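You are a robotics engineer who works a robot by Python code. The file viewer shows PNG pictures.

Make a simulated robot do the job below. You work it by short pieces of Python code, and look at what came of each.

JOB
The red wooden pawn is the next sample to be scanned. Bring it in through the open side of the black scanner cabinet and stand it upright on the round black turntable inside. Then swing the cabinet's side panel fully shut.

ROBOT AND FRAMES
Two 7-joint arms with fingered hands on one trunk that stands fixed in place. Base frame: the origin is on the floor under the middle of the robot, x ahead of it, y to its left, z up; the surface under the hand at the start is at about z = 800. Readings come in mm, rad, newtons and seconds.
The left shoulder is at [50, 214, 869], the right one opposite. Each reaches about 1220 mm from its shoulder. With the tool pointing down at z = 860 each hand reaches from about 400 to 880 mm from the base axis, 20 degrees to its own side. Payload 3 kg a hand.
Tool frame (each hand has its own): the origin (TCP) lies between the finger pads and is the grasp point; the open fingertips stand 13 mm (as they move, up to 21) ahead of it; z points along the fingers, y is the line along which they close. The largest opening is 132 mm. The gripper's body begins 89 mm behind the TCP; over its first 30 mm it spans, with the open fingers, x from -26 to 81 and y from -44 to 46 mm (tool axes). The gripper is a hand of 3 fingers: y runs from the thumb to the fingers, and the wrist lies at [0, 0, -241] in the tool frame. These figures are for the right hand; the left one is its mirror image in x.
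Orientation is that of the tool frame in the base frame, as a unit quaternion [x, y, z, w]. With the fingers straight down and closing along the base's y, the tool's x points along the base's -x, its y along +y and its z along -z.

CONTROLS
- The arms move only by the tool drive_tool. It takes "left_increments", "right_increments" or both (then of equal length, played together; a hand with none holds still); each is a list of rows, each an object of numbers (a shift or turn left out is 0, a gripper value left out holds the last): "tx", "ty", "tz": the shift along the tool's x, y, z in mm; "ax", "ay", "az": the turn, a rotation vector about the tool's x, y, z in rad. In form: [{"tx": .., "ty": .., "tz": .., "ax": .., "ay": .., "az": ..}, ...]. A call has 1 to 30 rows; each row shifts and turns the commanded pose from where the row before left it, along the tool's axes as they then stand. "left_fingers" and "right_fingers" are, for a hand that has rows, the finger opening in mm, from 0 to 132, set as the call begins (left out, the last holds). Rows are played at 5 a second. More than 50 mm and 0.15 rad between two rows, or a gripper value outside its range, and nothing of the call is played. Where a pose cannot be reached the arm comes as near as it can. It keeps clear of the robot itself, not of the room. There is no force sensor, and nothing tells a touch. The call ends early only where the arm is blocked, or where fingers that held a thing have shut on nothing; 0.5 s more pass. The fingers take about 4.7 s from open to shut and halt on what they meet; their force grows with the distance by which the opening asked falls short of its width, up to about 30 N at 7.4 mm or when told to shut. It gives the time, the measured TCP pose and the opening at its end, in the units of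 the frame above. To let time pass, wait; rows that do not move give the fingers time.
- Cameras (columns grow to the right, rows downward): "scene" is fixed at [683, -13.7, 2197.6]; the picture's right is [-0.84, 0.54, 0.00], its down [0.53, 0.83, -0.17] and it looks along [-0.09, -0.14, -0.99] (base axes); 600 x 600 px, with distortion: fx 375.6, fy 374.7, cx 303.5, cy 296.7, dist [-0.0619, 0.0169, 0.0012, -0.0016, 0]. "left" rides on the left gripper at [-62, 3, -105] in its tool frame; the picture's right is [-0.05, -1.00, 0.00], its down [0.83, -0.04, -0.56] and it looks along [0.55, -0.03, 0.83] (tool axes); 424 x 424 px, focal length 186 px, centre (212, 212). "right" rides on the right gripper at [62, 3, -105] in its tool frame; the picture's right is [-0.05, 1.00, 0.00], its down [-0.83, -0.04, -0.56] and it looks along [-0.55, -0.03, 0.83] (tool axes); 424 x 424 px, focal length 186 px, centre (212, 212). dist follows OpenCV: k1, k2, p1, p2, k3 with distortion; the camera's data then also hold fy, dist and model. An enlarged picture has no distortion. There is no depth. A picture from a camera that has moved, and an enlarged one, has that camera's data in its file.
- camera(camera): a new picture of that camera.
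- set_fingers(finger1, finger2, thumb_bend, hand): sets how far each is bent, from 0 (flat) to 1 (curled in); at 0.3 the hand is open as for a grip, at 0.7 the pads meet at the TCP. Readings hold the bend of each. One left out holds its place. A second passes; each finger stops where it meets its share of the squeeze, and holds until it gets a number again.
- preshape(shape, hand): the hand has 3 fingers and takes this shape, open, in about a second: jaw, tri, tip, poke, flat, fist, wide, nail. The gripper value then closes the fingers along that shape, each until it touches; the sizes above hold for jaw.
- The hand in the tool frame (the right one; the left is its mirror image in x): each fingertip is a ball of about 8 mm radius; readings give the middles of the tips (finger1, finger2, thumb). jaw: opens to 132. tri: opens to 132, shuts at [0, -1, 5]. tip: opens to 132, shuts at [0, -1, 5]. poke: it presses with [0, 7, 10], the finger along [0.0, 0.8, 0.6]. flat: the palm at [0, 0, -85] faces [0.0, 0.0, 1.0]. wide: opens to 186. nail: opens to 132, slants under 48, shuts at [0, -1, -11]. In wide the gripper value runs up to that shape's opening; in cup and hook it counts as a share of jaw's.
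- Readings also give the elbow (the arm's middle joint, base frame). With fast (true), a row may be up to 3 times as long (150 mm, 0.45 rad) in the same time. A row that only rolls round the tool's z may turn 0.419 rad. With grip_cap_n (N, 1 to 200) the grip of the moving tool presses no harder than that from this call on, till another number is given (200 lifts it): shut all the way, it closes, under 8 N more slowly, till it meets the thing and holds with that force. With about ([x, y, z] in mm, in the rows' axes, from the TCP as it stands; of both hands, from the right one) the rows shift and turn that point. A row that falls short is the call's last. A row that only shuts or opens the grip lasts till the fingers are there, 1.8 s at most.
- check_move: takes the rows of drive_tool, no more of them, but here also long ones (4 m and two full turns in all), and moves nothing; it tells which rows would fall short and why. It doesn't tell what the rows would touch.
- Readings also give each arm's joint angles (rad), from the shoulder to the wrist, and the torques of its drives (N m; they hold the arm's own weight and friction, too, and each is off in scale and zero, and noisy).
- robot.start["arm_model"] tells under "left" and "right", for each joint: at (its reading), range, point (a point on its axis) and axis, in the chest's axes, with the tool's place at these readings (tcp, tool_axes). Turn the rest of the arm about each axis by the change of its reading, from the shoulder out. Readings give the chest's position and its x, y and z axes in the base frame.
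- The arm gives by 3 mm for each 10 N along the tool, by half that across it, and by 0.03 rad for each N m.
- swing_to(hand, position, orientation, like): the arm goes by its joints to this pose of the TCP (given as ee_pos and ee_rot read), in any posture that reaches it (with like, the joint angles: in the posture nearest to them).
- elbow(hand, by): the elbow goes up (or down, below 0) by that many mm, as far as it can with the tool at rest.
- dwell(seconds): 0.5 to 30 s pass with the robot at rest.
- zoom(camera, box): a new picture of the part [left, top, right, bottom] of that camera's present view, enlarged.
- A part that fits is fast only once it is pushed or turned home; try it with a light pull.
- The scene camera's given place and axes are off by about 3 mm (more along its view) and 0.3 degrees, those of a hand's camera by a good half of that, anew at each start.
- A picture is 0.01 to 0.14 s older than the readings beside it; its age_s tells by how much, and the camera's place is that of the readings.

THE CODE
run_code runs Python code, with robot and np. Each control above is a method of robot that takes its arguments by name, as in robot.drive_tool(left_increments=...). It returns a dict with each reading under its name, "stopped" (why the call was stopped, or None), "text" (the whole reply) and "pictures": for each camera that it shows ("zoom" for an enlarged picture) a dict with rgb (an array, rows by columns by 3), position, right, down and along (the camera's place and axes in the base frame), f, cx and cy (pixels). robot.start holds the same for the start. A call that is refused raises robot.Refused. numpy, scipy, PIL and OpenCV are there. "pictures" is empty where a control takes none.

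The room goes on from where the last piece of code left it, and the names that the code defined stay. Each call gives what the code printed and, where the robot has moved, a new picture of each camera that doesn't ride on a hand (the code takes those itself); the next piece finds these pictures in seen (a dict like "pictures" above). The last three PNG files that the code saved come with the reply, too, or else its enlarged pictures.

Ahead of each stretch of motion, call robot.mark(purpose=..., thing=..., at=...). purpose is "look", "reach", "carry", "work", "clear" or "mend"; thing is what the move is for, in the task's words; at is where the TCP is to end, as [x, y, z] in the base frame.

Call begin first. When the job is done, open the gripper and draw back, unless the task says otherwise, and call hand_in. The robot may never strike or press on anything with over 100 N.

Request:
begin()

```text
The code runs in /workdir/runs/start0.
time: 0.0
left_ee_pos: [437.3, -0.7, 1197.1]
left_ee_rot: [0.203, 0.979, 0.0, -0.001]
left_opening: 132.0
left_shape: jaw
left_bend: [0.3, 0.3, 0.3]
left_fingertips: [[-11.7, 73.8, 5.2], [11.5, 73.7, 4.6], [-0.1, -74.4, 3.6]]
left_joint angles: [-0.518, 0.047, 0.007, 0.297, -0.014, 0.606, 1.676]
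left_joint torques: [0.09, -10.95, -0.14, -4.14, 0.05, -0.05, 0.08]
left_elbow: [216.3, 120.8, 1492.5]
right_ee_pos: [351.1, -400.8, 1197.4]
right_ee_rot: [0.202, 0.979, 0.001, 0.001]
right_opening: 132.0
right_shape: jaw
right_bend: [0.3, 0.3, 0.3]
right_fingertips: [[11.8, 73.6, 4.7], [-11.6, 74.0, 4.8], [-0.3, -74.8, 4.0]]
right_joint angles: [0.466, -0.03, 0.052, 0.367, -0.106, 0.588, -1.639]
right_joint torques: [0.16, -6.54, -1.26, -4.74, 0.03, -0.02, -0.04]
right_elbow: [130.5, -284.0, 1506.8]
chest position: [-0.1, -0.2, 953.5]
chest axes: [[1.0, 0.0, 0.0], [0.0, 1.0, 0.0], [0.0, 0.0, 1.0]]
at 0 s; pictures: scene
```

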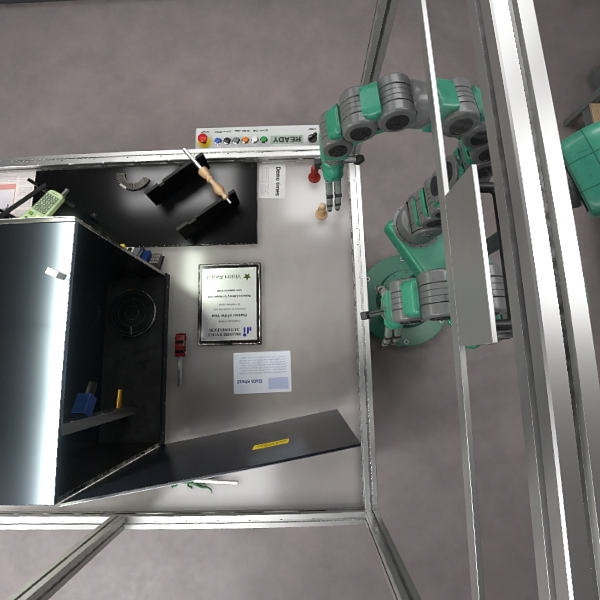

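```python
from PIL import Image
import json
print(robot.start.keys())
print(robot.start['arm_model'])
def save(p,name,scale=1):
    im=Image.fromarray(p['rgb'])
    if scale!=1: im=im.resize((int(im.width*scale),int(im.height*scale)),Image.LANCZOS)
    im.save(name)
sc=robot.camera(camera='scene')['pictures']['scene']
print({k:v for k,v in sc.items() if k!='rgb'})
save(sc,'sc.png',2)
L=robot.camera(camera='left')['pictures']['left']; R=robot.camera(camera='right')['pictures']['right']
print({k:v for k,v in L.items() if k!='rgb'});print({k:v for k,v in R.items() if k!='rgb'})
save(L,'L.png',2);save(R,'R.png',2)
```

```text
dict_keys(['stopped', 'text', 'time', 'left_ee_pos', 'left_ee_rot', 'left_opening', 'left_shape', 'left_bend', 'left_fingertips', 'left_joint angles', 'left_joint torques', 'left_elbow', 'right_ee_pos', 'right_ee_rot', 'right_opening', 'right_shape', 'right_bend', 'right_fingertips', 'right_joint angles', 'right_joint torques', 'right_elbow', 'chest position', 'chest axes', 'pictures', 'arm_model'])
{'left': {'at': [-0.51871, 0.04747, 0.00646, 0.29618, -0.01326, 0.60493, 1.67552], 'range': [[-2.46091, 2.46091], [-0.41888, 0.64577], [-0.62832, 0.62832], [-0.29671, 0.64577], [-2.86234, 2.86234], [-0.68068, 0.68068], [-3.00197, 3.00197]], 'point': [[50.0, 213.8, -85.0], [59.3, 208.4, 151.1], [78.2, 198.2, 301.1], [217.7, 122.5, 539.8], [281.7, 86.3, 558.1], [436.3, -0.9, 484.9], [436.3, -0.9, 424.9]], 'axis': [[0.0, 0.0, 1.0], [1.4875, 2.6053, 0.0], [-1.7193, 0.9816, 0.2835], [1.9767, 3.4771, -0.0517], [-0.8451, 0.4769, -0.2415], [1.4743, 2.6128, 0.0], [0.0, 0.0, 1.0]], 'slides': [False, False, False, False, False, False, False], 'tcp': [436.3, -0.9, 243.5], 'tool_axes': [[-0.9175, 0.3978, 0.0], [0.3978, 0.9175, 0.0], [0.0, 0.0, -1.0]]}, 'right': {'at': [0.466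, -0.03019, 0.05219, 0.36722, -0.10594, 0.58765, -1.63852], 'range': [[-2.46091, 2.46091], [-0.41888, 0.64577], [-0.62832, 0.62832], [-0.29671, 0.64577], [-2.86234, 2.86234], [-0.68068, 0.68068], [-3.00197, 3.00197]], 'point': [[50.0, -213.7, -85.0], [43.9, -210.7, 151.3], [29.9, -208.0, 302.1], [129.2, -285.6, 550.0], [195.3, -319.8, 564.5], [351.8, -400.6, 484.8], [351.8, -400.6, 424.8]], 'axis': [[0.0, 0.0, -1.0], [1.3479, 2.6801, 0.0], [1.7794, -0.8949, 0.181], [1.7538, 3.571, 0.4147], [0.8721, -0.4505, 0.191], [1.3769, 2.6653, -0.0004], [-0.0002, -0.0001, -1.0]], 'slides': [False, False, False, False, False, False, False], 'tcp': [351.7, -400.6, 243.4], 'tool_axes': [[-0.9174, 0.3979, 0.0001], [0.3979, 0.9174, -0.0001], [-0.0002, -0.0001, -1.0]]}}
{'position': array([ 683. ,  -13.7, 2197.6]), 'right': array([-0.8443,  0.5359,  0.    ]), 'down': array([ 0.5281,  0.8319, -0.1707]), 'along': array([-0.0915, -0.1441, -0.9853]), 'f': 375.6, 'cx': 303.5, 'cy': 296.7, 'fy': 374.7, 'dist': array([-0.0619,  0.0169,  0.0012, -0.0016,  0.    ]), 'model': 'radial', 'age_s': 0.032}
{'position': array([ 494.7,  -22.1, 1303. ]), 'right': array([-3.494e-01, -9.370e-01, -7.000e-04]), 'down': array([-0.779,  0.29 ,  0.556]), 'along': array([-0.5208,  0.1949, -0.8312]), 'f': 185.5, 'cx': 212.0, 'cy': 212.0, 'age_s': 0.038}
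{'position': array([ 296. , -373.7, 1302.3]), 'right': array([0.4451, 0.8954, 0.001 ]), 'down': array([ 0.7444, -0.3707,  0.5553]), 'along': array([ 0.4976, -0.2465, -0.8316]), 'f': 185.5, 'cx': 212.0, 'cy': 212.0, 'age_s': 0.053}
at 0 s; pictures: sc.png, L.png, R.png
```

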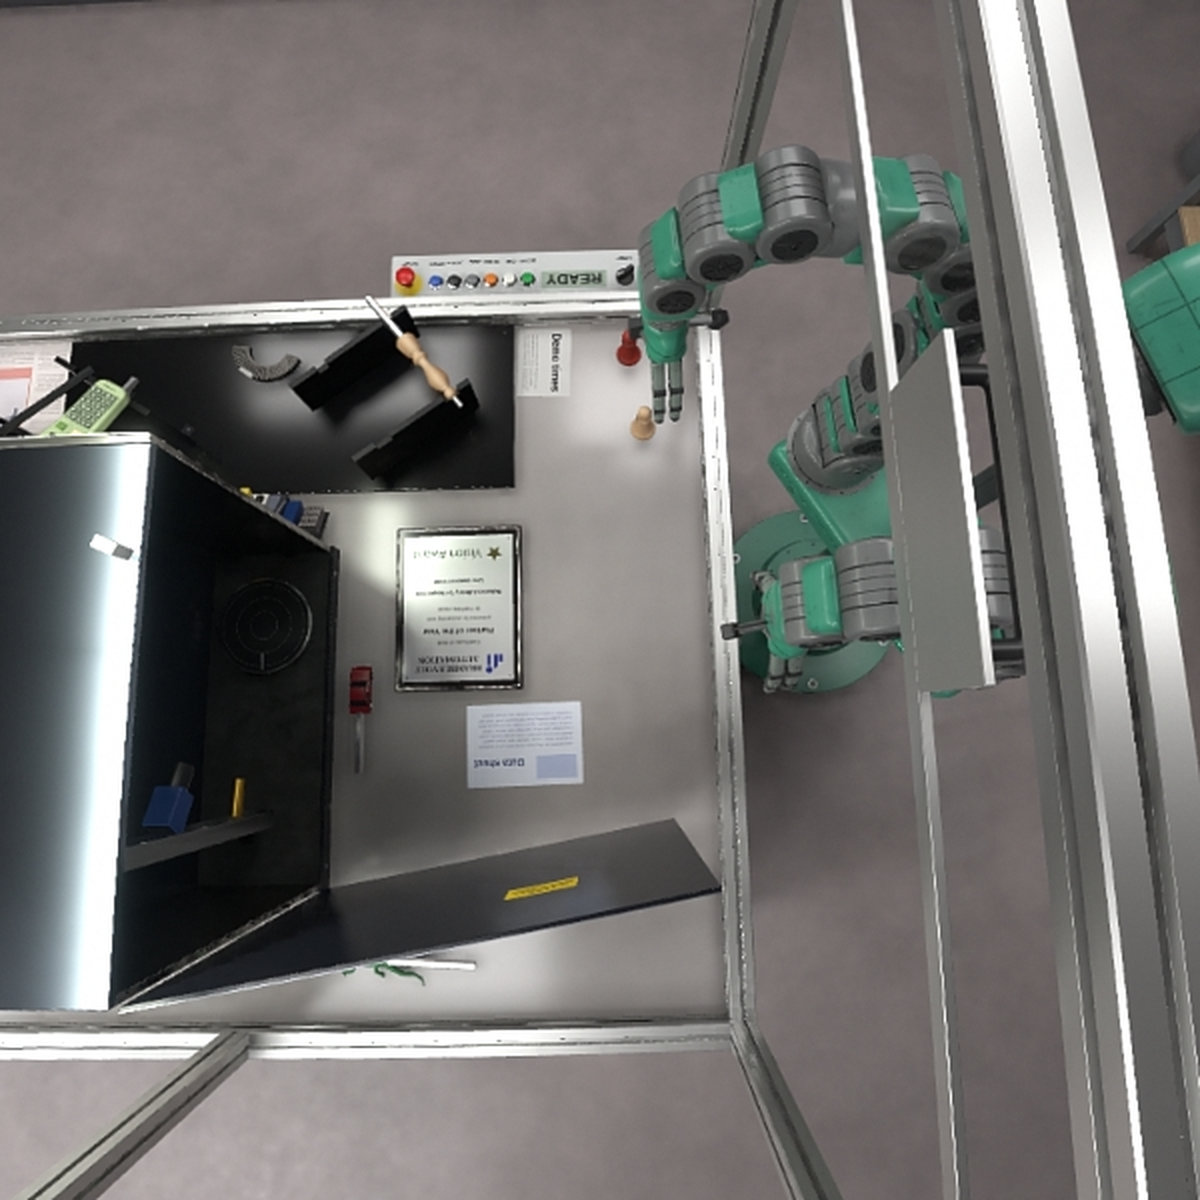

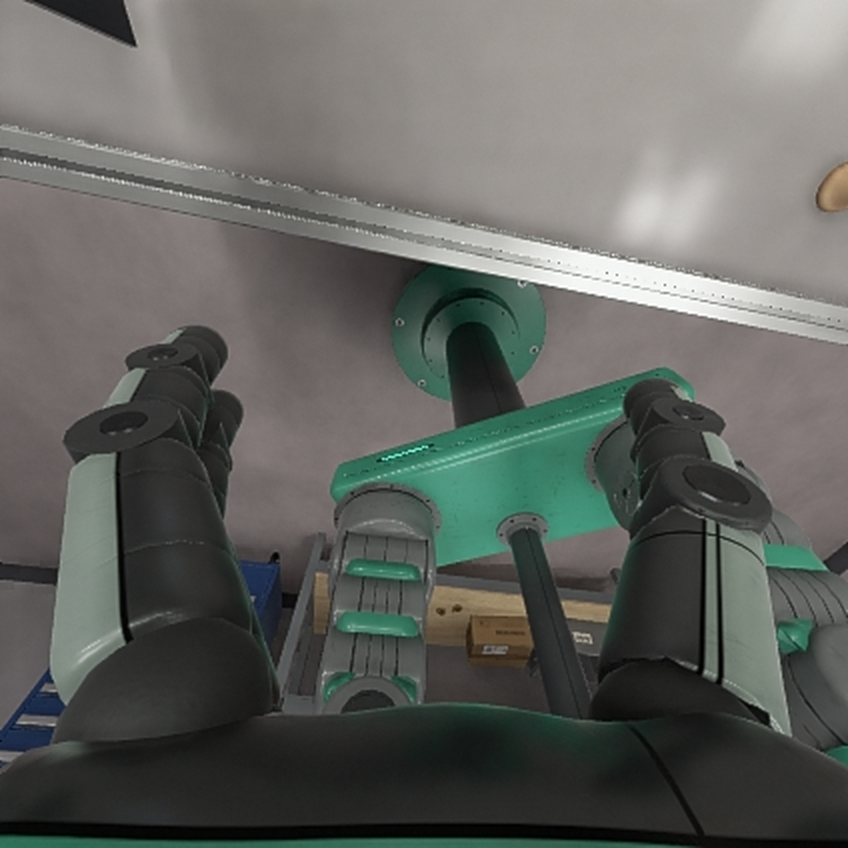

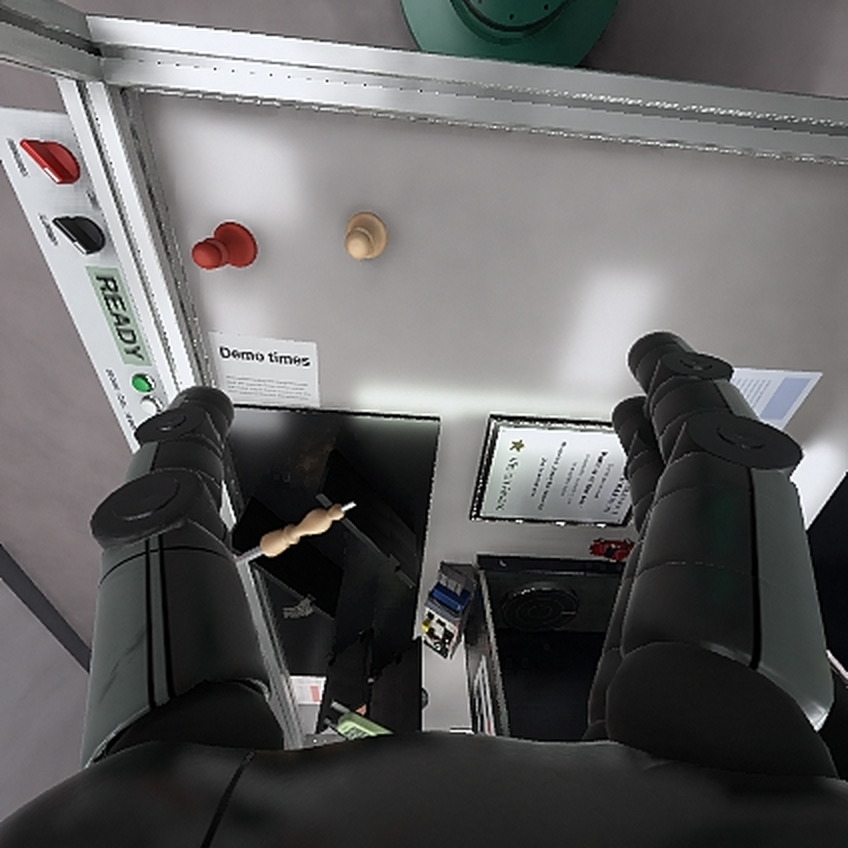

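```python
import cv2
def zoom(cam,box,name=None,gamma=1,scale=1):
    p=robot.zoom(camera=cam,box=box)['pictures']['zoom']
    if name:
        a=(255*(p['rgb']/255.)**gamma).astype(np.uint8)
        im=Image.fromarray(a)
        if scale!=1: im=im.resize((int(im.width*scale),int(im.height*scale)),Image.LANCZOS)
        im.save(name)
    return p
z1=zoom('scene',[0,200,220,420],'z1.png',0.55,1.5)
z2=zoom('scene',[20,330,220,530],'z2.png',0.55,1.5)
z3=zoom('scene',[160,330,400,570],'z3.png',0.7,1.5)
for z in (z1,z2,z3): print(z['rgb'].shape,{k:v for k,v in z.items() if k!='rgb'})
```

```text
(600, 600, 3) {'position': array([ 683. ,  -13.7, 2197.6]), 'right': array([-0.8443,  0.5359,  0.    ]), 'down': array([ 0.5281,  0.8319, -0.1707]), 'along': array([-0.0915, -0.1441, -0.9853]), 'f': 977.6, 'cx': 817.7, 'cy': 264.8, 'age_s': 0.032}
(600, 600, 3) {'position': array([ 683. ,  -13.7, 2197.6]), 'right': array([-0.8443,  0.5359,  0.    ]), 'down': array([ 0.5281,  0.8319, -0.1707]), 'along': array([-0.0915, -0.1441, -0.9853]), 'f': 1065.5, 'cx': 837.3, 'cy': -93.1, 'age_s': 0.032}
(600, 600, 3) {'position': array([ 683. ,  -13.7, 2197.6]), 'right': array([-0.8443,  0.5359,  0.    ]), 'down': array([ 0.5281,  0.8319, -0.1707]), 'along': array([-0.0915, -0.1441, -0.9853]), 'f': 903.4, 'cx': 357.5, 'cy': -80.4, 'age_s': 0.032}
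at 0 s; pictures: z1.png, z2.png, z3.png
```

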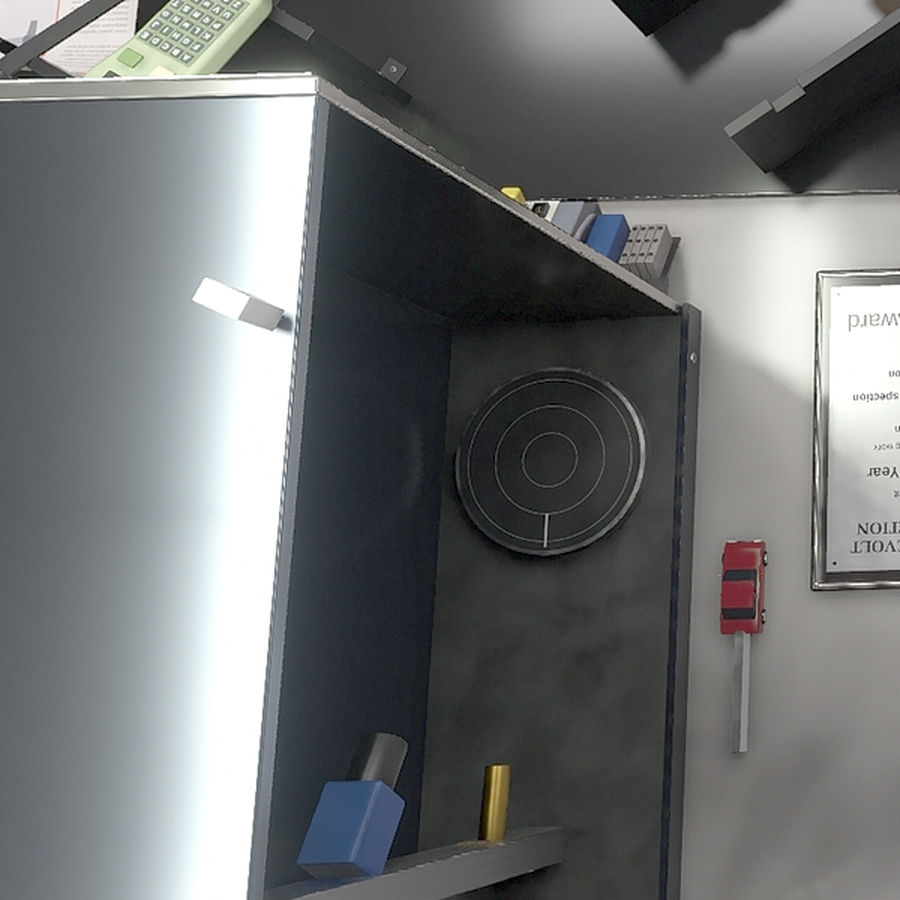

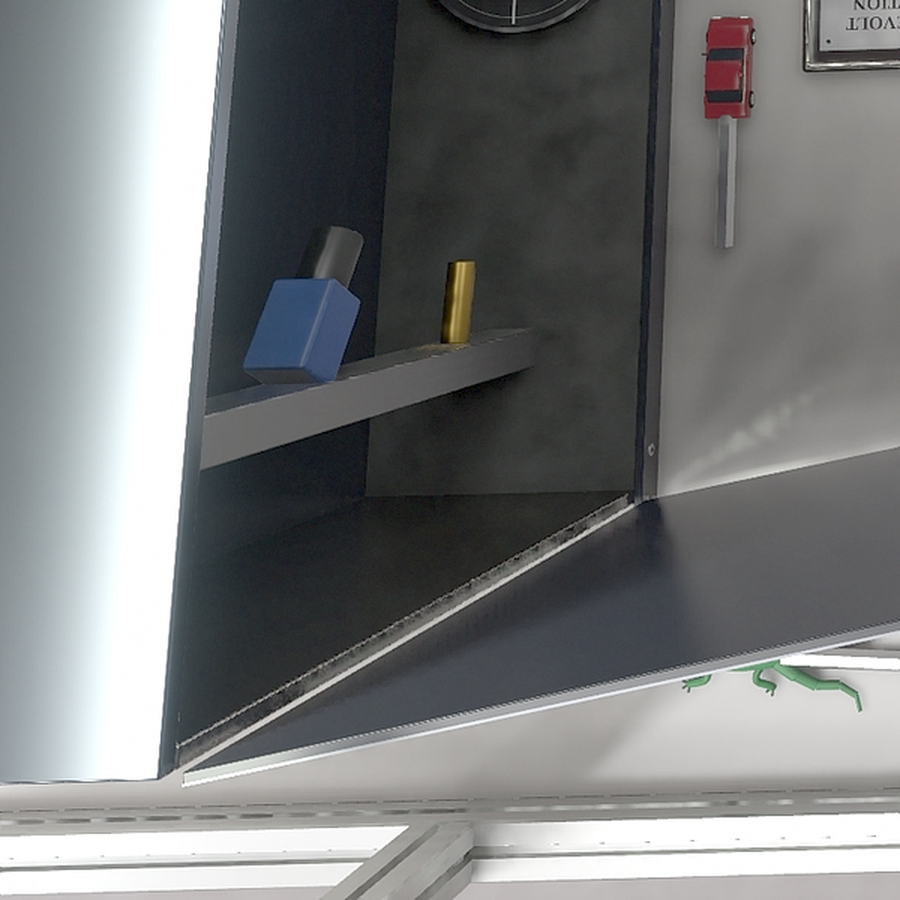

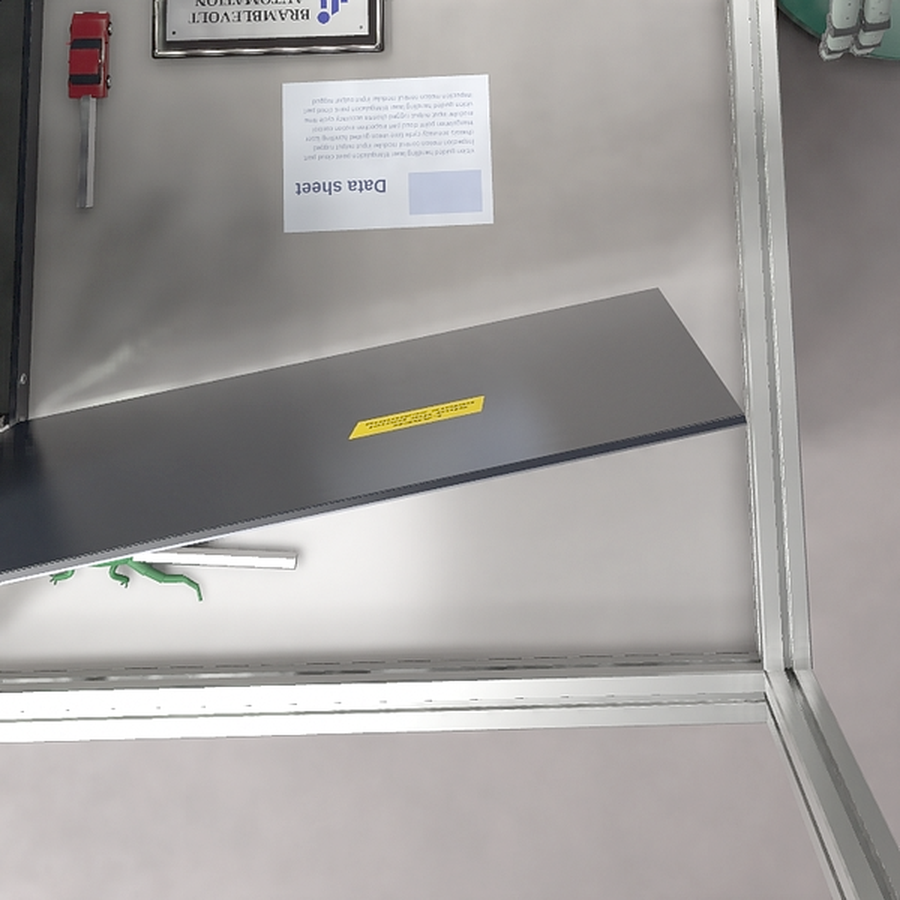

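```python
def ray(p,u,v):
    if 'dist' in p and p.get('dist') is not None:
        K=np.array([[p['f'],0,p['cx']],[0,p.get('fy',p['f']),p['cy']],[0,0,1]])
        x,y=cv2.undistortPointsIter(np.array([[[u,v]]],float),K,np.array(p['dist']),None,None,(cv2.TERM_CRITERIA_COUNT|cv2.TERM_CRITERIA_EPS,50,1e-9))[0,0]
    else:
        x=(u-p['cx'])/p['f'];y=(v-p['cy'])/p['f']
    d=x*np.array(p['right'])+y*np.array(p['down'])+np.array(p['along'])
    return np.array(p['position'],float),d/np.linalg.norm(d)
def onz(p,u,v,z):
    o,d=ray(p,u,v);return o+d*(z-o[2])/d[2]
def tri(*rs):
    A=np.zeros((3,3));b=np.zeros(3)
    for o,d in rs:
        M=np.eye(3)-np.outer(d,d);A+=M;b+=M@o
    X=np.linalg.solve(A,b)
    return X,[round(float(np.linalg.norm(np.cross(X-o,d))),1) for o,d in rs]
def proj(p,X):
    X=np.atleast_2d(X)-np.array(p['position'])
    c=np.stack([X@np.array(p['right']),X@np.array(p['down']),X@np.array(p['along'])],1)
    if 'dist' in p and p.get('dist') is not None:
        K=np.array([[p['f'],0,p['cx']],[0,p.get('fy',p['f']),p['cy']],[0,0,1]])
        return cv2.projectPoints(c,np.zeros(3),np.zeros(3),K,np.array(p['dist']))[0][:,0]
    return np.stack([p['cx']+p['f']*c[:,0]/c[:,2],p['cy']+p['f']*c[:,1]/c[:,2]],1)
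np.set_printoptions(precision=3,suppress=True,linewidth=150)
z4=zoom('scene',[270,140,370,240],'z4.png',0.8,1.5)
z5=zoom('right',[80,70,210,200],'z5.png',0.8,2)
z6=zoom('right',[200,240,340,380],'z6.png',0.5,2)
print(z5['rgb'].shape)
```

```text
(424, 424, 3)
at 0 s; pictures: z4.png, z5.png, z6.png
```

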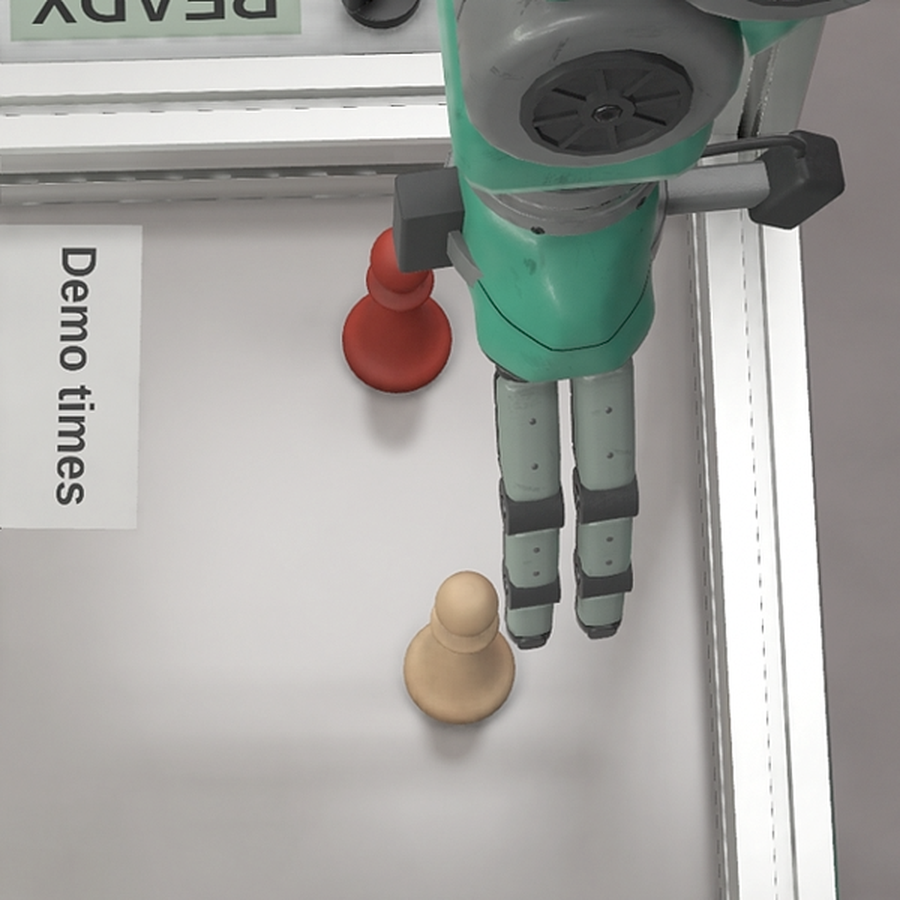

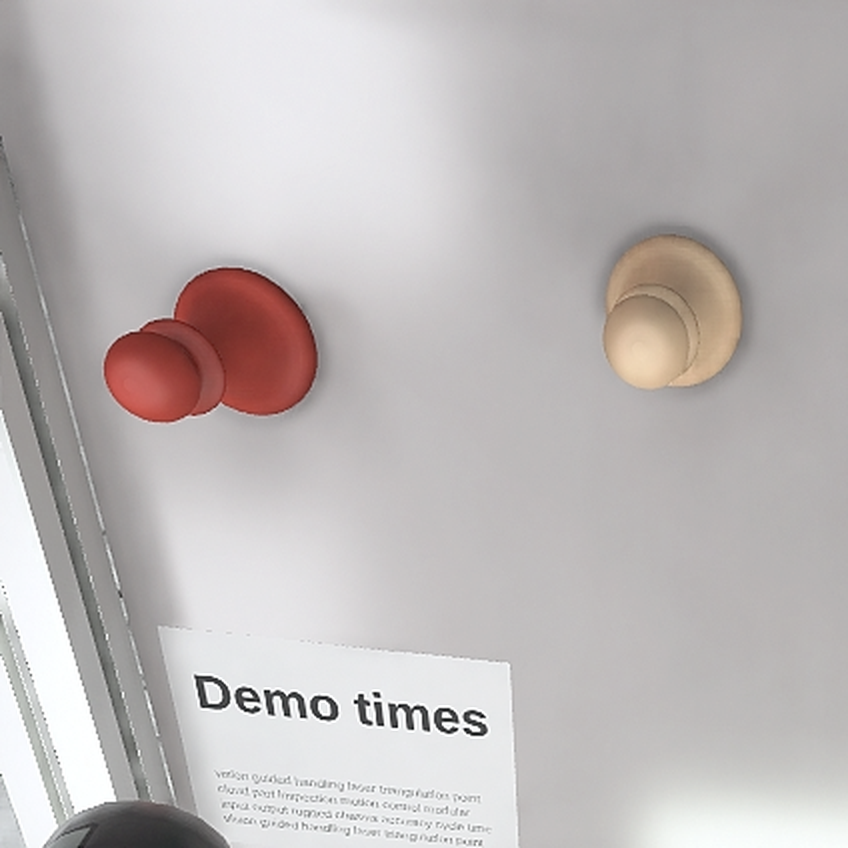

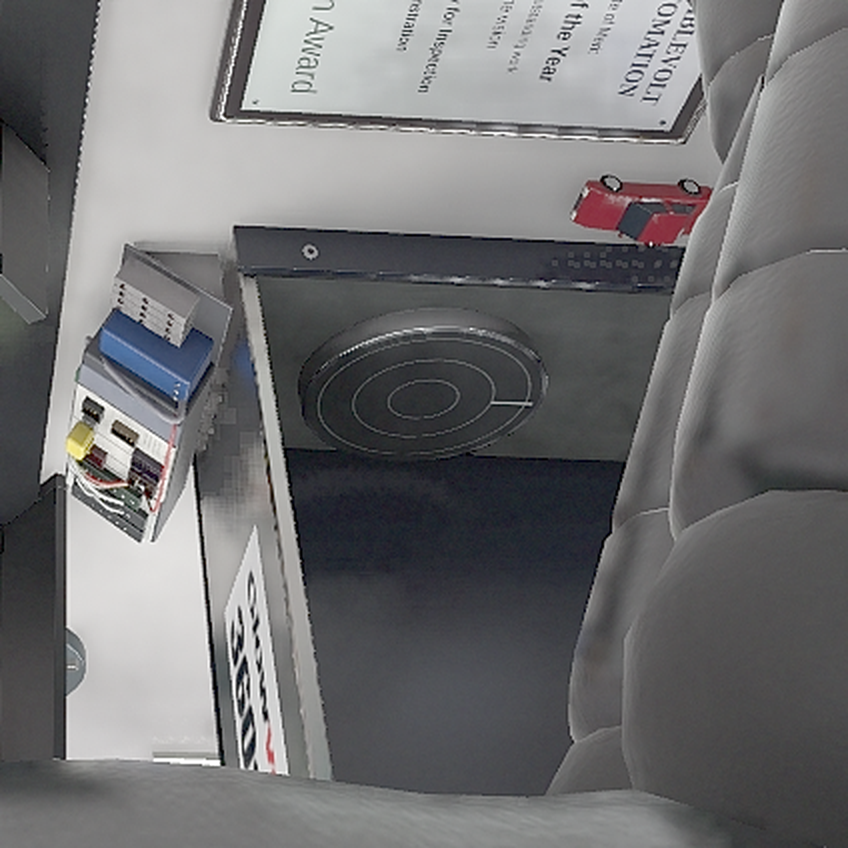

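```python
def r15(p,u,v): return ray(p,(u+.5)/1.5-.5,(v+.5)/1.5-.5)
def r2(p,u,v): return ray(p,(u+.5)/2-.5,(v+.5)/2-.5)
def hz(r,z): o,d=r; return o+d*(z-o[2])/d[2]
print('paper corner',tri(r15(z4,142,226),r2(z5,159,626)))
print('paper corner',tri(r15(z4,137,528),r2(z5,510,662)))
print('red base',tri(r15(z4,397,339),r2(z5,246,341)))
print('red head',tri(r15(z4,401,259),r2(z5,153,377)))
print('red collar',tri(r15(z4,400,279),r2(z5,179,367)))
print('plain base',tri(r15(z4,459,669),r2(z5,675,311)))
print('plain head',tri(r15(z4,466,603),r2(z5,646,341)))
print('turntable',tri(r15(z1,549,460),r2(z6,423,398)))
print('tt mark in',tri(r15(z1,547,514),r2(z6,492,402)))
print('tt mark out',tri(r15(z1,546,547),r2(z6,532,405)))
print('screw',tri(r15(z1,693,358),r2(z6,310,251)))
print('sill corner bottom',tri(r15(z1,701,310),r2(z6,233,226)))
print('sill corner top',tri(r15(z1,686,304),r2(z6,241,270)))
print('floor back corner',tri(r15(z1,452,324),r2(z6,287,447)))
print('plaque corner',tri(r15(z1,817,270),r2(z6,211,120)))
print('panel bottom corner',tri(r15(z3,658,288),r2(L,136,46)))
```

```text
paper corner (array([ 323.994, -714.635,  809.826]), [1.2, 1.2])
paper corner (array([ 402.917, -593.716,  805.935]), [1.4, 1.4])
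red base (array([ 256.424, -605.75 ,  810.566]), [1.2, 1.2])
red head (array([ 257.523, -604.323,  884.682]), [1.3, 1.3])
red collar (array([ 257.232, -604.659,  866.493]), [1.1, 1.1])
plain base (array([ 317.825, -459.849,  805.884]), [1.2, 1.2])
plain head (array([ 317.959, -460.126,  877.373]), [1.1, 1.1])
turntable (array([1118.159, -497.828,  854.046]), [1.7, 1.7])
tt mark in (array([1142.694, -454.147,  855.569]), [1.8, 1.8])
tt mark out (array([1157.531, -428.393,  856.352]), [2.5, 2.5])
screw (array([ 966.256, -523.228,  820.958]), [1.9, 1.9])
sill corner bottom (array([ 940.08 , -567.27 ,  803.622]), [1.8, 1.8])
sill corner top (array([ 943.202, -566.986,  836.613]), [1.8, 1.8])
floor back corner (array([1126.86 , -627.609,  869.184]), [21.5, 21.5])
plaque corner (array([ 823.651, -537.209,  813.378]), [1.1, 1.1])
panel bottom corner (array([673.699, 186.885, 841.499]), [2.1, 2.1])
at 0 s; pictures: none, as the robot has not moved
```

```python
def rs(u,v): return r2(sc,u,v)
A=hz(r15(z1,701,310),802);B=hz(r15(z2,658,497),802)
print(A,B,np.linalg.norm(B-A))
ev=(B-A)/np.linalg.norm(B-A); eu=np.array([ev[1],-ev[0],0]); print(eu,ev,np.degrees(np.arctan2(eu[1],eu[0])))
def T(X): X=np.array(X,float); return np.array([X@eu,X@ev,X[2]])
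def Bs(u,v,z): return u*eu+v*ev+np.array([0,0,z])
def vert(r,XY):
    o,d=r; t=((np.array(XY[:2])-o[:2])@d[:2])/(d[:2]@d[:2]); X=o+t*d; return X
def onu(r,u): o,d=r; return o+d*(u-o@eu)/(d@eu)
def onv(r,v): o,d=r; return o+d*(v-o@ev)/(d@ev)
print('A',T(A),'B',T(B),'cam',T(sc['position']))
u0=T(A)[0]
print('top corner R',T(onu(r15(z1,318,76),u0)),T(onu(r15(z1,328,100),u0)))
print('top corner L',T(onu(r15(z2,160,779),u0)),T(onu(r15(z2,176,770),u0)))
print('sill top',T(onu(r15(z1,689,305),u0)),T(onu(r15(z2,643,503),u0)))
print('turntable',T([1118,-498,853]),'pawn',T([257,-605,800]),'plain',T([318,-460,800]))
print('panel far bottom',T([673.7,186.9,841.5]))
Pb=hz(r15(z3,658,288),838);print(T(Pb))
print('panel far top',T(vert(r15(z3,745,416),Pb)),T(vert(r15(z3,747,422),Pb)))
for z in (1300,1330,1360): print(z,'panel hinge top',T(hz(r15(z2,184,773),z)),T(hz(r15(z2,184,786),z)),T(hz(r15(z3,745,416),z)))
print('floor back corners',T(hz(r15(z1,452,324),830)),T(hz(r15(z2,366,496),830)),T(hz(r2(z6,287,447),830)),T(hz(r2(z6,620,461),830)))
print('column base',T(hz(r15(z2,533,330),830)),T(hz(r15(z2,531,368),830)))
for nm,(u,v) in dict(c1=(697,330),c2=(727,1018),c3=(0,1020),c4=(0,340),c5=(718,300),c6=(750,1015),post=(240,1035)).items(): print(nm,T(hz(rs(u,v),802)),T(hz(rs(u,v),840)))
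for nm in ('left','right'): print(nm,T(robot.start[nm+'_ee_pos']),T(robot.start[nm+'_elbow']))
print('shoulders',T([50,214,869]),T([50,-214,869]))
z7=zoom('scene',[340,0,600,260],'z7.png',0.8,1.5)
z8=zoom('scene',[340,150,600,410],'z8.png',0.8,1.5)
z9=zoom('scene',[100,100,300,300],'z9.png',0.6,1.5)
```

```text
[ 940.25  -565.955  802.   ] [1259.104  -31.493  802.   ] 622.3484140531461
[ 0.859 -0.512  0.   ] [0.512 0.859 0.   ] -30.819854554436123
A [1097.431   -4.304  802.   ] B [1097.431  618.044  802.   ] cam [ 593.567  338.163 2197.6  ]
top corner R [1097.431    4.05  1413.082] [1097.431   14.159 1402.45 ]
top corner L [1097.431  610.439 1413.925] [1097.431  610.601 1403.029]
sill top [1097.431   -1.629  834.153] [1097.431  615.678  835.132]
turntable [1215.264  145.123  853.   ] pawn [ 530.673 -387.892  800.   ] plain [ 508.769 -232.116  800.   ]
panel far bottom [482.805 505.67  841.5  ]
[480.589 506.902 838.   ]
panel far top [ 481.579  507.557 1399.565] [ 482.392  508.082 1411.991]
1300 panel hinge top [1158.492  647.484 1300.   ] [1157.952  653.721 1300.   ] [ 467.607  528.691 1300.   ]
1330 panel hinge top [1139.61   637.145 1330.   ] [1139.089  643.174 1330.   ] [ 471.817  522.323 1330.   ]
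1360 panel hinge top [1120.729  626.807 1360.   ] [1120.226  632.627 1360.   ] [ 476.027  515.955 1360.   ]
floor back corners [1324.527    9.719  830.   ] [1324.511  605.096  830.   ] [1336.539   70.657  830.   ] [1337.692  343.305  830.   ]
column base [1195.322  478.359  830.   ] [1195.472  508.578  830.   ]
c1 [ 389.866 -443.283  802.   ] [ 395.413 -422.005  840.   ]
c2 [398.182 855.547 802.   ] [403.502 841.46  840.   ]
c3 [1690.565  838.745  802.   ] [1660.695  825.115  840.   ]
c4 [1837.44  -479.122  802.   ] [1803.571 -456.868  840.   ]
c5 [ 343.013 -510.168  802.   ] [ 349.835 -487.07   840.   ]
c6 [357.592 852.115 802.   ] [364.017 838.121 840.   ]
post [1252.88   865.914  802.   ] [1234.928  851.544  840.   ]
left [ 375.904  223.445 1197.1  ] [ 123.864  214.56  1492.5  ]
right [ 506.865 -164.317 1197.4  ] [ 257.576 -177.034 1506.8  ]
shoulders [-66.702 209.396 869.   ] [ 152.58  -158.162  869.   ]
at 0 s; pictures: z7.png, z8.png, z9.png
```

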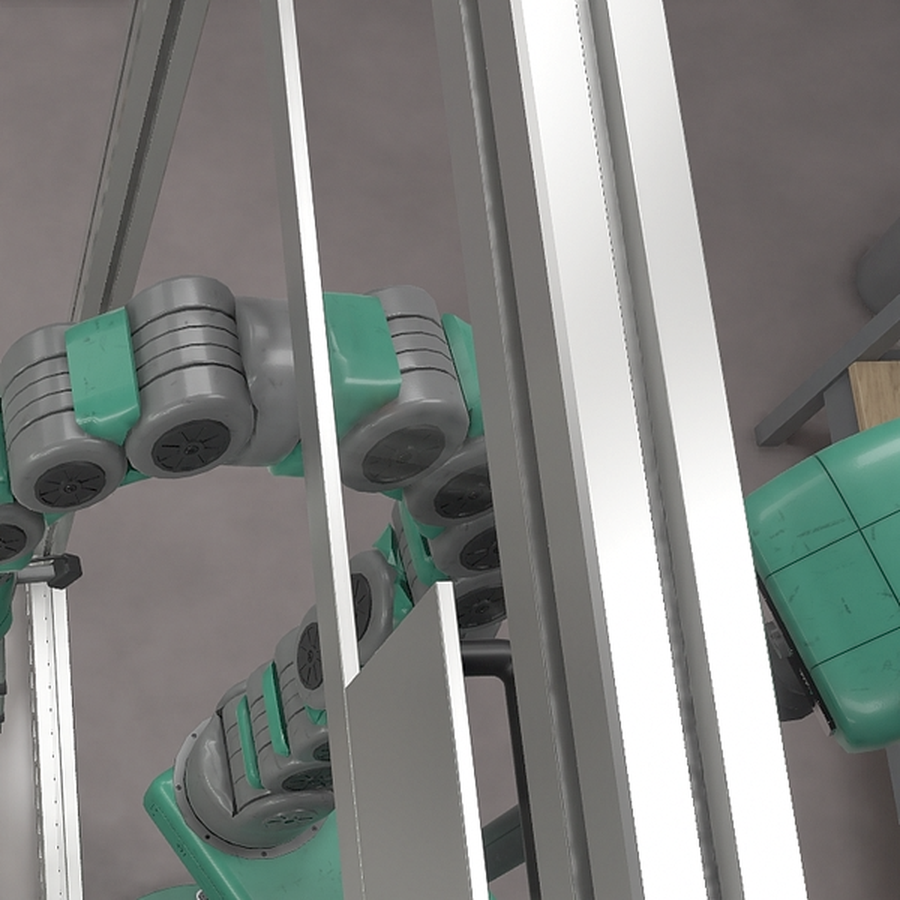

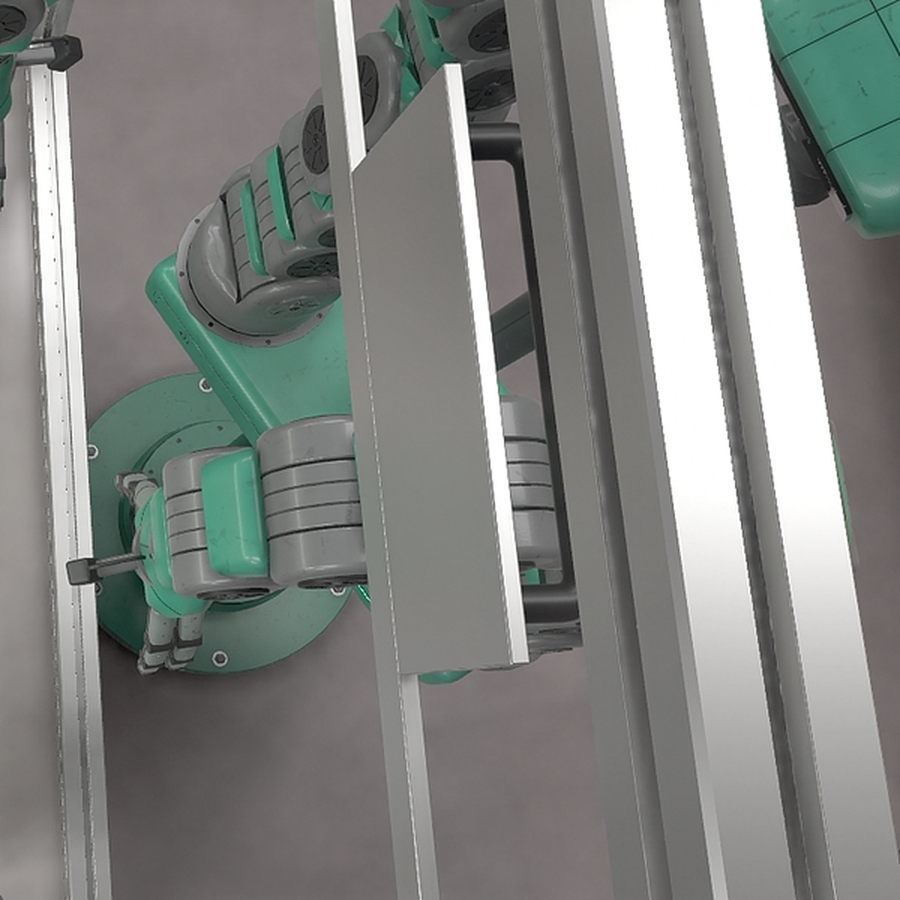

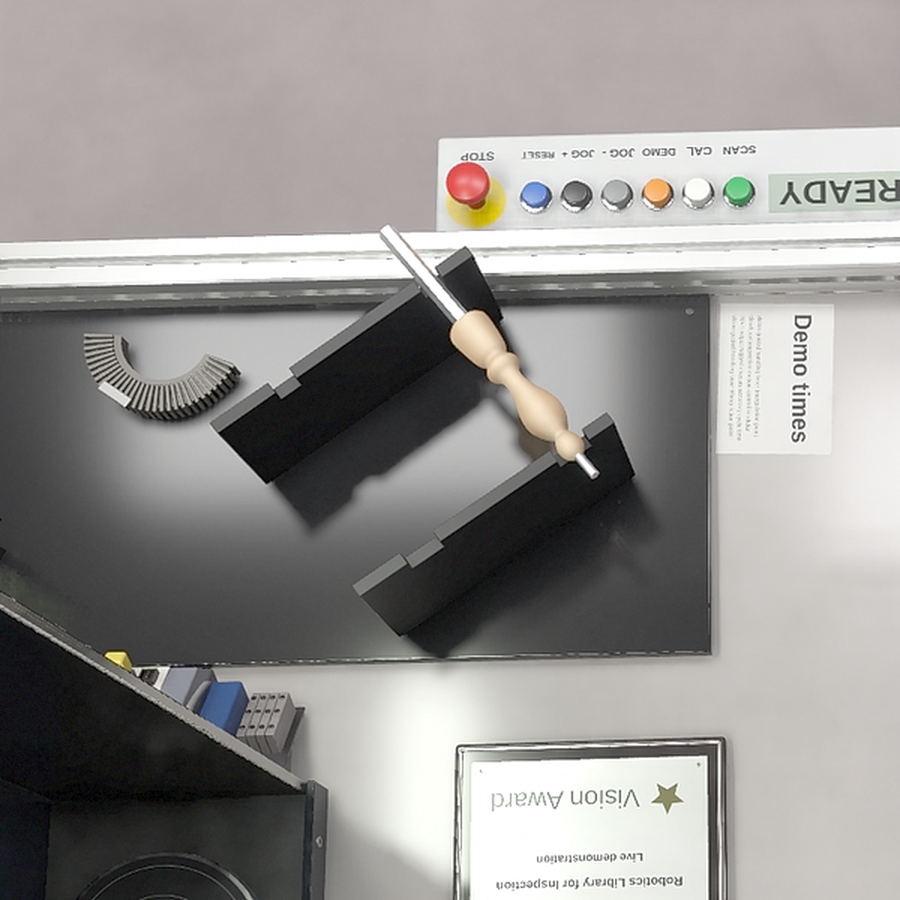

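```python
from scipy.spatial.transform import Rotation as Rot, Slerp
from scipy.optimize import least_squares
def Rx(a): c,s=np.cos(a),np.sin(a); return np.array([[1,0,0],[0,c,-s],[0,s,c]])
def Ry(a): c,s=np.cos(a),np.sin(a); return np.array([[c,0,s],[0,1,0],[-s,0,c]])
def Rz(a): c,s=np.cos(a),np.sin(a); return np.array([[c,-s,0],[s,c,0],[0,0,1]])
PAR=np.array([86.5,75,75,75,75,75,75,60,70,60,181.4])
def fk(q,hand,par=None):
    P=PAR if par is None else par
    sg=1 if hand=='left' else -1
    p=np.array([50,213.75*sg,868.5]);M=Rz(sg*q[0]);pts=[p.copy()];key=[p.copy()];ax=[np.array([0,0,sg*1.])]
    def adv(d):
        nonlocal p
        p=p+M[:,2]*d;pts.append(p.copy())
    for i in range(3): adv(P[0] if i==0 else P[1]);M=M@Ry(q[1])
    key.append(p);ax.append(M[:,1]*3)
    for i in range(2): adv(P[2] if i==0 else P[3]);M=M@Rx(-sg*q[2])
    key.append(p);ax.append(-sg*M[:,0]*2)
    for i in range(4): adv(P[4] if i==0 else P[5]);M=M@Ry(q[3])
    key.append(p);ax.append(M[:,1]*4)
    adv(P[6]);M=M@Rz(-sg*q[4]);key.append(p);ax.append(-sg*M[:,2])
    for i in range(3): adv(P[7] if i==0 else P[8]);M=M@Ry(q[5])
    key.append(p);ax.append(M[:,1]*3)
    adv(P[9]);M=M@Rz(-sg*q[6]);key.append(p);ax.append(-sg*M[:,2])
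    adv(P[10]);M=M@Rz(sg*np.pi/2)
    return p,M,np.array(pts),np.array(key),np.array(ax)
AM=robot.start['arm_model']
def res(par):
    r=[]
    for h in AM:
        p,M,pts,key,ax=fk(AM[h]['at'],h,par)
        r+=list((key-np.array(AM[h]['point'])-[0,0,953.5]).ravel())+list(p-np.array(AM[h]['tcp'])-[0,0,953.5])
    return np.array(r+list(0.01*(par-PAR)))
s=least_squares(res,PAR);print(s.x,np.abs(s.fun).max());PAR=s.x
for h in AM:
    p,M,pts,key,ax=fk(AM[h]['at'],h);print(np.abs(ax-np.array(AM[h]['axis'])).max(),M.T,AM[h]['tool_axes']);print(pts)
print('sash',[T(onu(rs(900,520),u)) for u in (360,380,400)],[T(onu(rs(975,520),u)) for u in (360,380,400)])
```

```text
[ 85.546  75.475  76.233  75.293  75.886  75.719  75.8    65.585  75.691  59.999 181.4  ] 0.05822978629322506
0.0005445890650349824 [[-0.918  0.398  0.   ]
 [ 0.398  0.918  0.   ]
 [-0.     0.    -1.   ]] [[-0.9175, 0.3978, 0.0], [0.3978, 0.9175, 0.0], [0.0, 0.0, -1.0]]
[[  50.     213.75   868.5  ]
 [  50.     213.75   954.046]
 [  53.11   211.974 1029.437]
 [  59.324  208.427 1104.572]
 [  68.721  203.063 1180.034]
 [  78.242  198.188 1254.563]
 [  88.081  193.7   1329.674]
 [ 116.47   178.572 1398.221]
 [ 160.957  154.111 1454.398]
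 [ 217.67   122.447 1493.315]
 [ 281.737   86.299 1511.6  ]
 [ 337.171   55.022 1527.421]
 [ 398.839   20.231 1500.665]
 [ 436.312   -0.905 1438.39 ]
 [ 436.296   -0.891 1378.391]
 [ 436.246   -0.846 1196.991]]
0.0003540867521048541 [[ 0.917 -0.398 -0.   ]
 [-0.398 -0.917  0.   ]
 [-0.     0.    -1.   ]] [[-0.9174, 0.3979, 0.0001], [0.3979, 0.9174, -0.0001], [-0.0002, -0.0001, -1.0]]
[[  50.    -213.75   868.5  ]
 [  50.    -213.75   954.046]
 [  47.965 -212.726 1029.488]
 [  43.896 -210.68  1104.825]
 [  37.736 -207.582 1180.746]
 [  29.896 -208.035 1255.628]
 [  20.245 -212.032 1330.792]
 [  35.444 -227.918 1403.249]
 [  73.445 -253.585 1463.503]
 [ 129.181 -285.609 1503.52 ]
 [ 195.29  -319.758 1517.978]
 [ 252.491 -349.305 1530.489]
 [ 314.542 -381.359 1501.311]
 [ 351.811 -400.614 1438.308]
 [ 351.798 -400.609 1378.309]
 [ 351.758 -400.596 1196.909]]
sash [array([ 360.   ,  187.946, 1634.223]), array([ 380.   ,  200.809, 1682.464]), array([ 400.   ,  213.672, 1730.705])] [array([ 360.   ,  219.843, 1750.055]), array([ 380.   ,  229.974, 1788.378]), array([ 400.   ,  240.106, 1826.7  ])]
at 0 s; pictures: none, as the robot has not moved
```

```python
_fk=fk
def fk(q,hand,par=None):
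    p,M,pts,key,ax=_fk(q,hand,par)
    if hand=='right': M=M@Rz(np.pi)
    return p,M,pts,key,ax
LO=np.array(AM['right']['range'])[:,0];HI=np.array(AM['right']['range'])[:,1]
YAW0=np.arctan2(eu[1],eu[0])
def ori(yaw,pitch,roll=0):
    # yaw in table frame (deg), pitch down (deg); tool x up at roll 0
    y=np.radians(yaw)+YAW0;p=np.radians(pitch)
    z=np.array([np.cos(y)*np.cos(p),np.sin(y)*np.cos(p),-np.sin(p)])
    x=np.array([np.cos(y)*np.sin(p),np.sin(y)*np.sin(p),np.cos(p)])
    return np.stack([x,np.cross(z,x),z],1)@Rz(np.radians(roll))
def ik(hand,P,M,q0,w=0.5,margin=0.0):
    q0=np.array(q0,float)
    def f(q):
        p,Mm,*_=fk(q,hand)
        return np.r_[p-P,300*Rot.from_matrix(M.T@Mm).as_rotvec(),w*(q-q0)*np.array([1,3,2,4,1,3,1])]
    s=least_squares(f,np.clip(q0,LO+margin+1e-4,HI-margin-1e-4),bounds=(LO+margin,HI-margin))
    return s.x,np.linalg.norm(s.fun[:3]),np.linalg.norm(s.fun[3:6])/300
qR0=np.array(AM['right']['at']);qL0=np.array(AM['left']['at'])
TT=np.array([1118,-498,853.]);sh=np.array([50,-213.75,0]);d=T(TT-sh);yawT=np.degrees(np.arctan2(d[1],d[0]));print(yawT,np.hypot(d[0],d[1]))
for zz in (900,930,980):
  for pitch in (0,10,20,30,40,50,60):
    P=TT.copy();P[2]=zz
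    q,e,er=ik('right',P,ori(yawT,pitch),[0.26,0.55,0,0.05,0,0.05,1.57])
    print(zz,pitch,q,round(e,1),round(er,3))
```

```text
15.915988238602653 1105.1796516856432
900 0 [ 0.26   0.619  0.    -0.042 -0.    -0.037  1.571] 16.8 0.007
900 10 [ 0.26   0.6    0.    -0.049  0.     0.046  1.571] 16.0 0.005
900 20 [ 0.26   0.583  0.    -0.056  0.     0.125  1.571] 24.5 0.023
900 30 [ 0.26   0.568 -0.    -0.063 -0.     0.194  1.571] 39.5 0.057
900 40 [ 0.26   0.556 -0.    -0.068 -0.     0.254  1.571] 57.9 0.108
900 50 [ 0.26   0.547  0.    -0.073  0.     0.306  1.571] 78.2 0.172
900 60 [ 0.26   0.54  -0.    -0.077 -0.     0.353  1.571] 99.5 0.246
930 0 [ 0.26   0.606  0.    -0.042 -0.    -0.025  1.571] 13.5 0.004
930 10 [ 0.26   0.587  0.    -0.05   0.     0.059  1.571] 14.3 0.006
930 20 [ 0.26   0.57  -0.    -0.057 -0.     0.138  1.571] 24.2 0.025
930 30 [ 0.26   0.556  0.    -0.063  0.     0.206  1.571] 40.1 0.061
930 40 [ 0.26   0.545 -0.    -0.068  0.     0.265  1.571] 59.1 0.115
930 50 [ 0.26   0.536  0.    -0.073  0.     0.316  1.571] 79.7 0.18
930 60 [ 0.26   0.529  0.    -0.077  0.     0.361  1.571] 101.3 0.255
980 0 [ 0.26   0.585  0.    -0.043 -0.011 -0.003  1.582] 10.3 0.001
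980 10 [ 0.26   0.566  0.    -0.051  0.     0.081  1.571] 13.8 0.008
980 20 [ 0.26   0.549  0.    -0.058  0.     0.158  1.571] 25.8 0.03
980 30 [ 0.26   0.536 -0.    -0.063 -0.     0.223  1.571] 42.9 0.071
980 40 [ 0.26   0.525 -0.    -0.068 -0.     0.28   1.571] 62.6 0.128
980 50 [ 0.26   0.517 -0.    -0.073 -0.     0.33   1.571] 83.7 0.196
980 60 [ 0.26   0.51   0.    -0.077  0.     0.374  1.571] 105.5 0.272
at 0 s; pictures: none, as the robot has not moved
```

```python
PW=np.array([257,-605,803.])
rng=np.random.default_rng(0)
def allik(hand,P,M,n=25):
    out=[]
    for i in range(n):
        q0=LO+(HI-LO)*rng.random(7)
        q,e,er=ik(hand,P,M,q0,w=0.05,margin=0.01)
        if e<1 and er<0.01: out.append(q)
    return out
W=np.array([1,3,2,4,1,3,1])
import time
t=time.time()
for pitch in (15,25):
  for yaw in (-150,-120,-90,-60,-30,0,30):
    s=allik('right',PW+[0,0,55],ori(yaw,pitch),10)
    s.sort(key=lambda q:np.linalg.norm((q-qR0)*W))
    print(pitch,yaw,len(s),s[0] if s else None, T(fk(s[0],'right')[2][9]) if s else None)
print(time.time()-t)
z10=zoom('right',[0,0,140,140],'z10.png',0.8,2)
z11=zoom('right',[100,200,240,340],'z11.png',0.45,2)
```

```text
15 -150 4 [ 0.558  0.37   0.049  0.311 -0.681  0.656 -2.01 ] [ 649.59  -196.504 1145.197]
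15 -120 3 [ 0.528  0.308 -0.134  0.453 -0.72   0.493 -1.961] [ 598.008  -88.636 1166.024]
15 -90 4 [ 0.268  0.243  0.194  0.604 -1.565  0.532 -1.53 ] [ 540.818 -123.018 1183.291]
15 -60 0 None None
15 -30 0 None None
15 0 0 None None
15 30 6 [ 1.723  0.266  0.609  0.585  0.111  0.237 -0.881] [ 100.276 -529.954 1092.471]
25 -150 5 [ 0.491  0.327  0.142  0.334 -0.745  0.614 -1.989] [ 623.942 -216.321 1188.878]
25 -120 4 [ 0.318  0.254  0.233  0.467 -1.18   0.538 -1.862] [ 571.868 -174.868 1214.271]
25 -90 2 [ 0.37   0.213 -0.111  0.614 -1.215  0.326 -1.674] [ 511.37   -56.554 1218.021]
25 -60 0 None None
25 -30 0 None None
25 0 0 None None
25 30 5 [ 1.831  0.201 -0.18   0.602  1.524  0.477 -1.483] [ 314.655 -488.68  1228.766]
13.163841962814331
at 0 s; pictures: z10.png, z11.png
```

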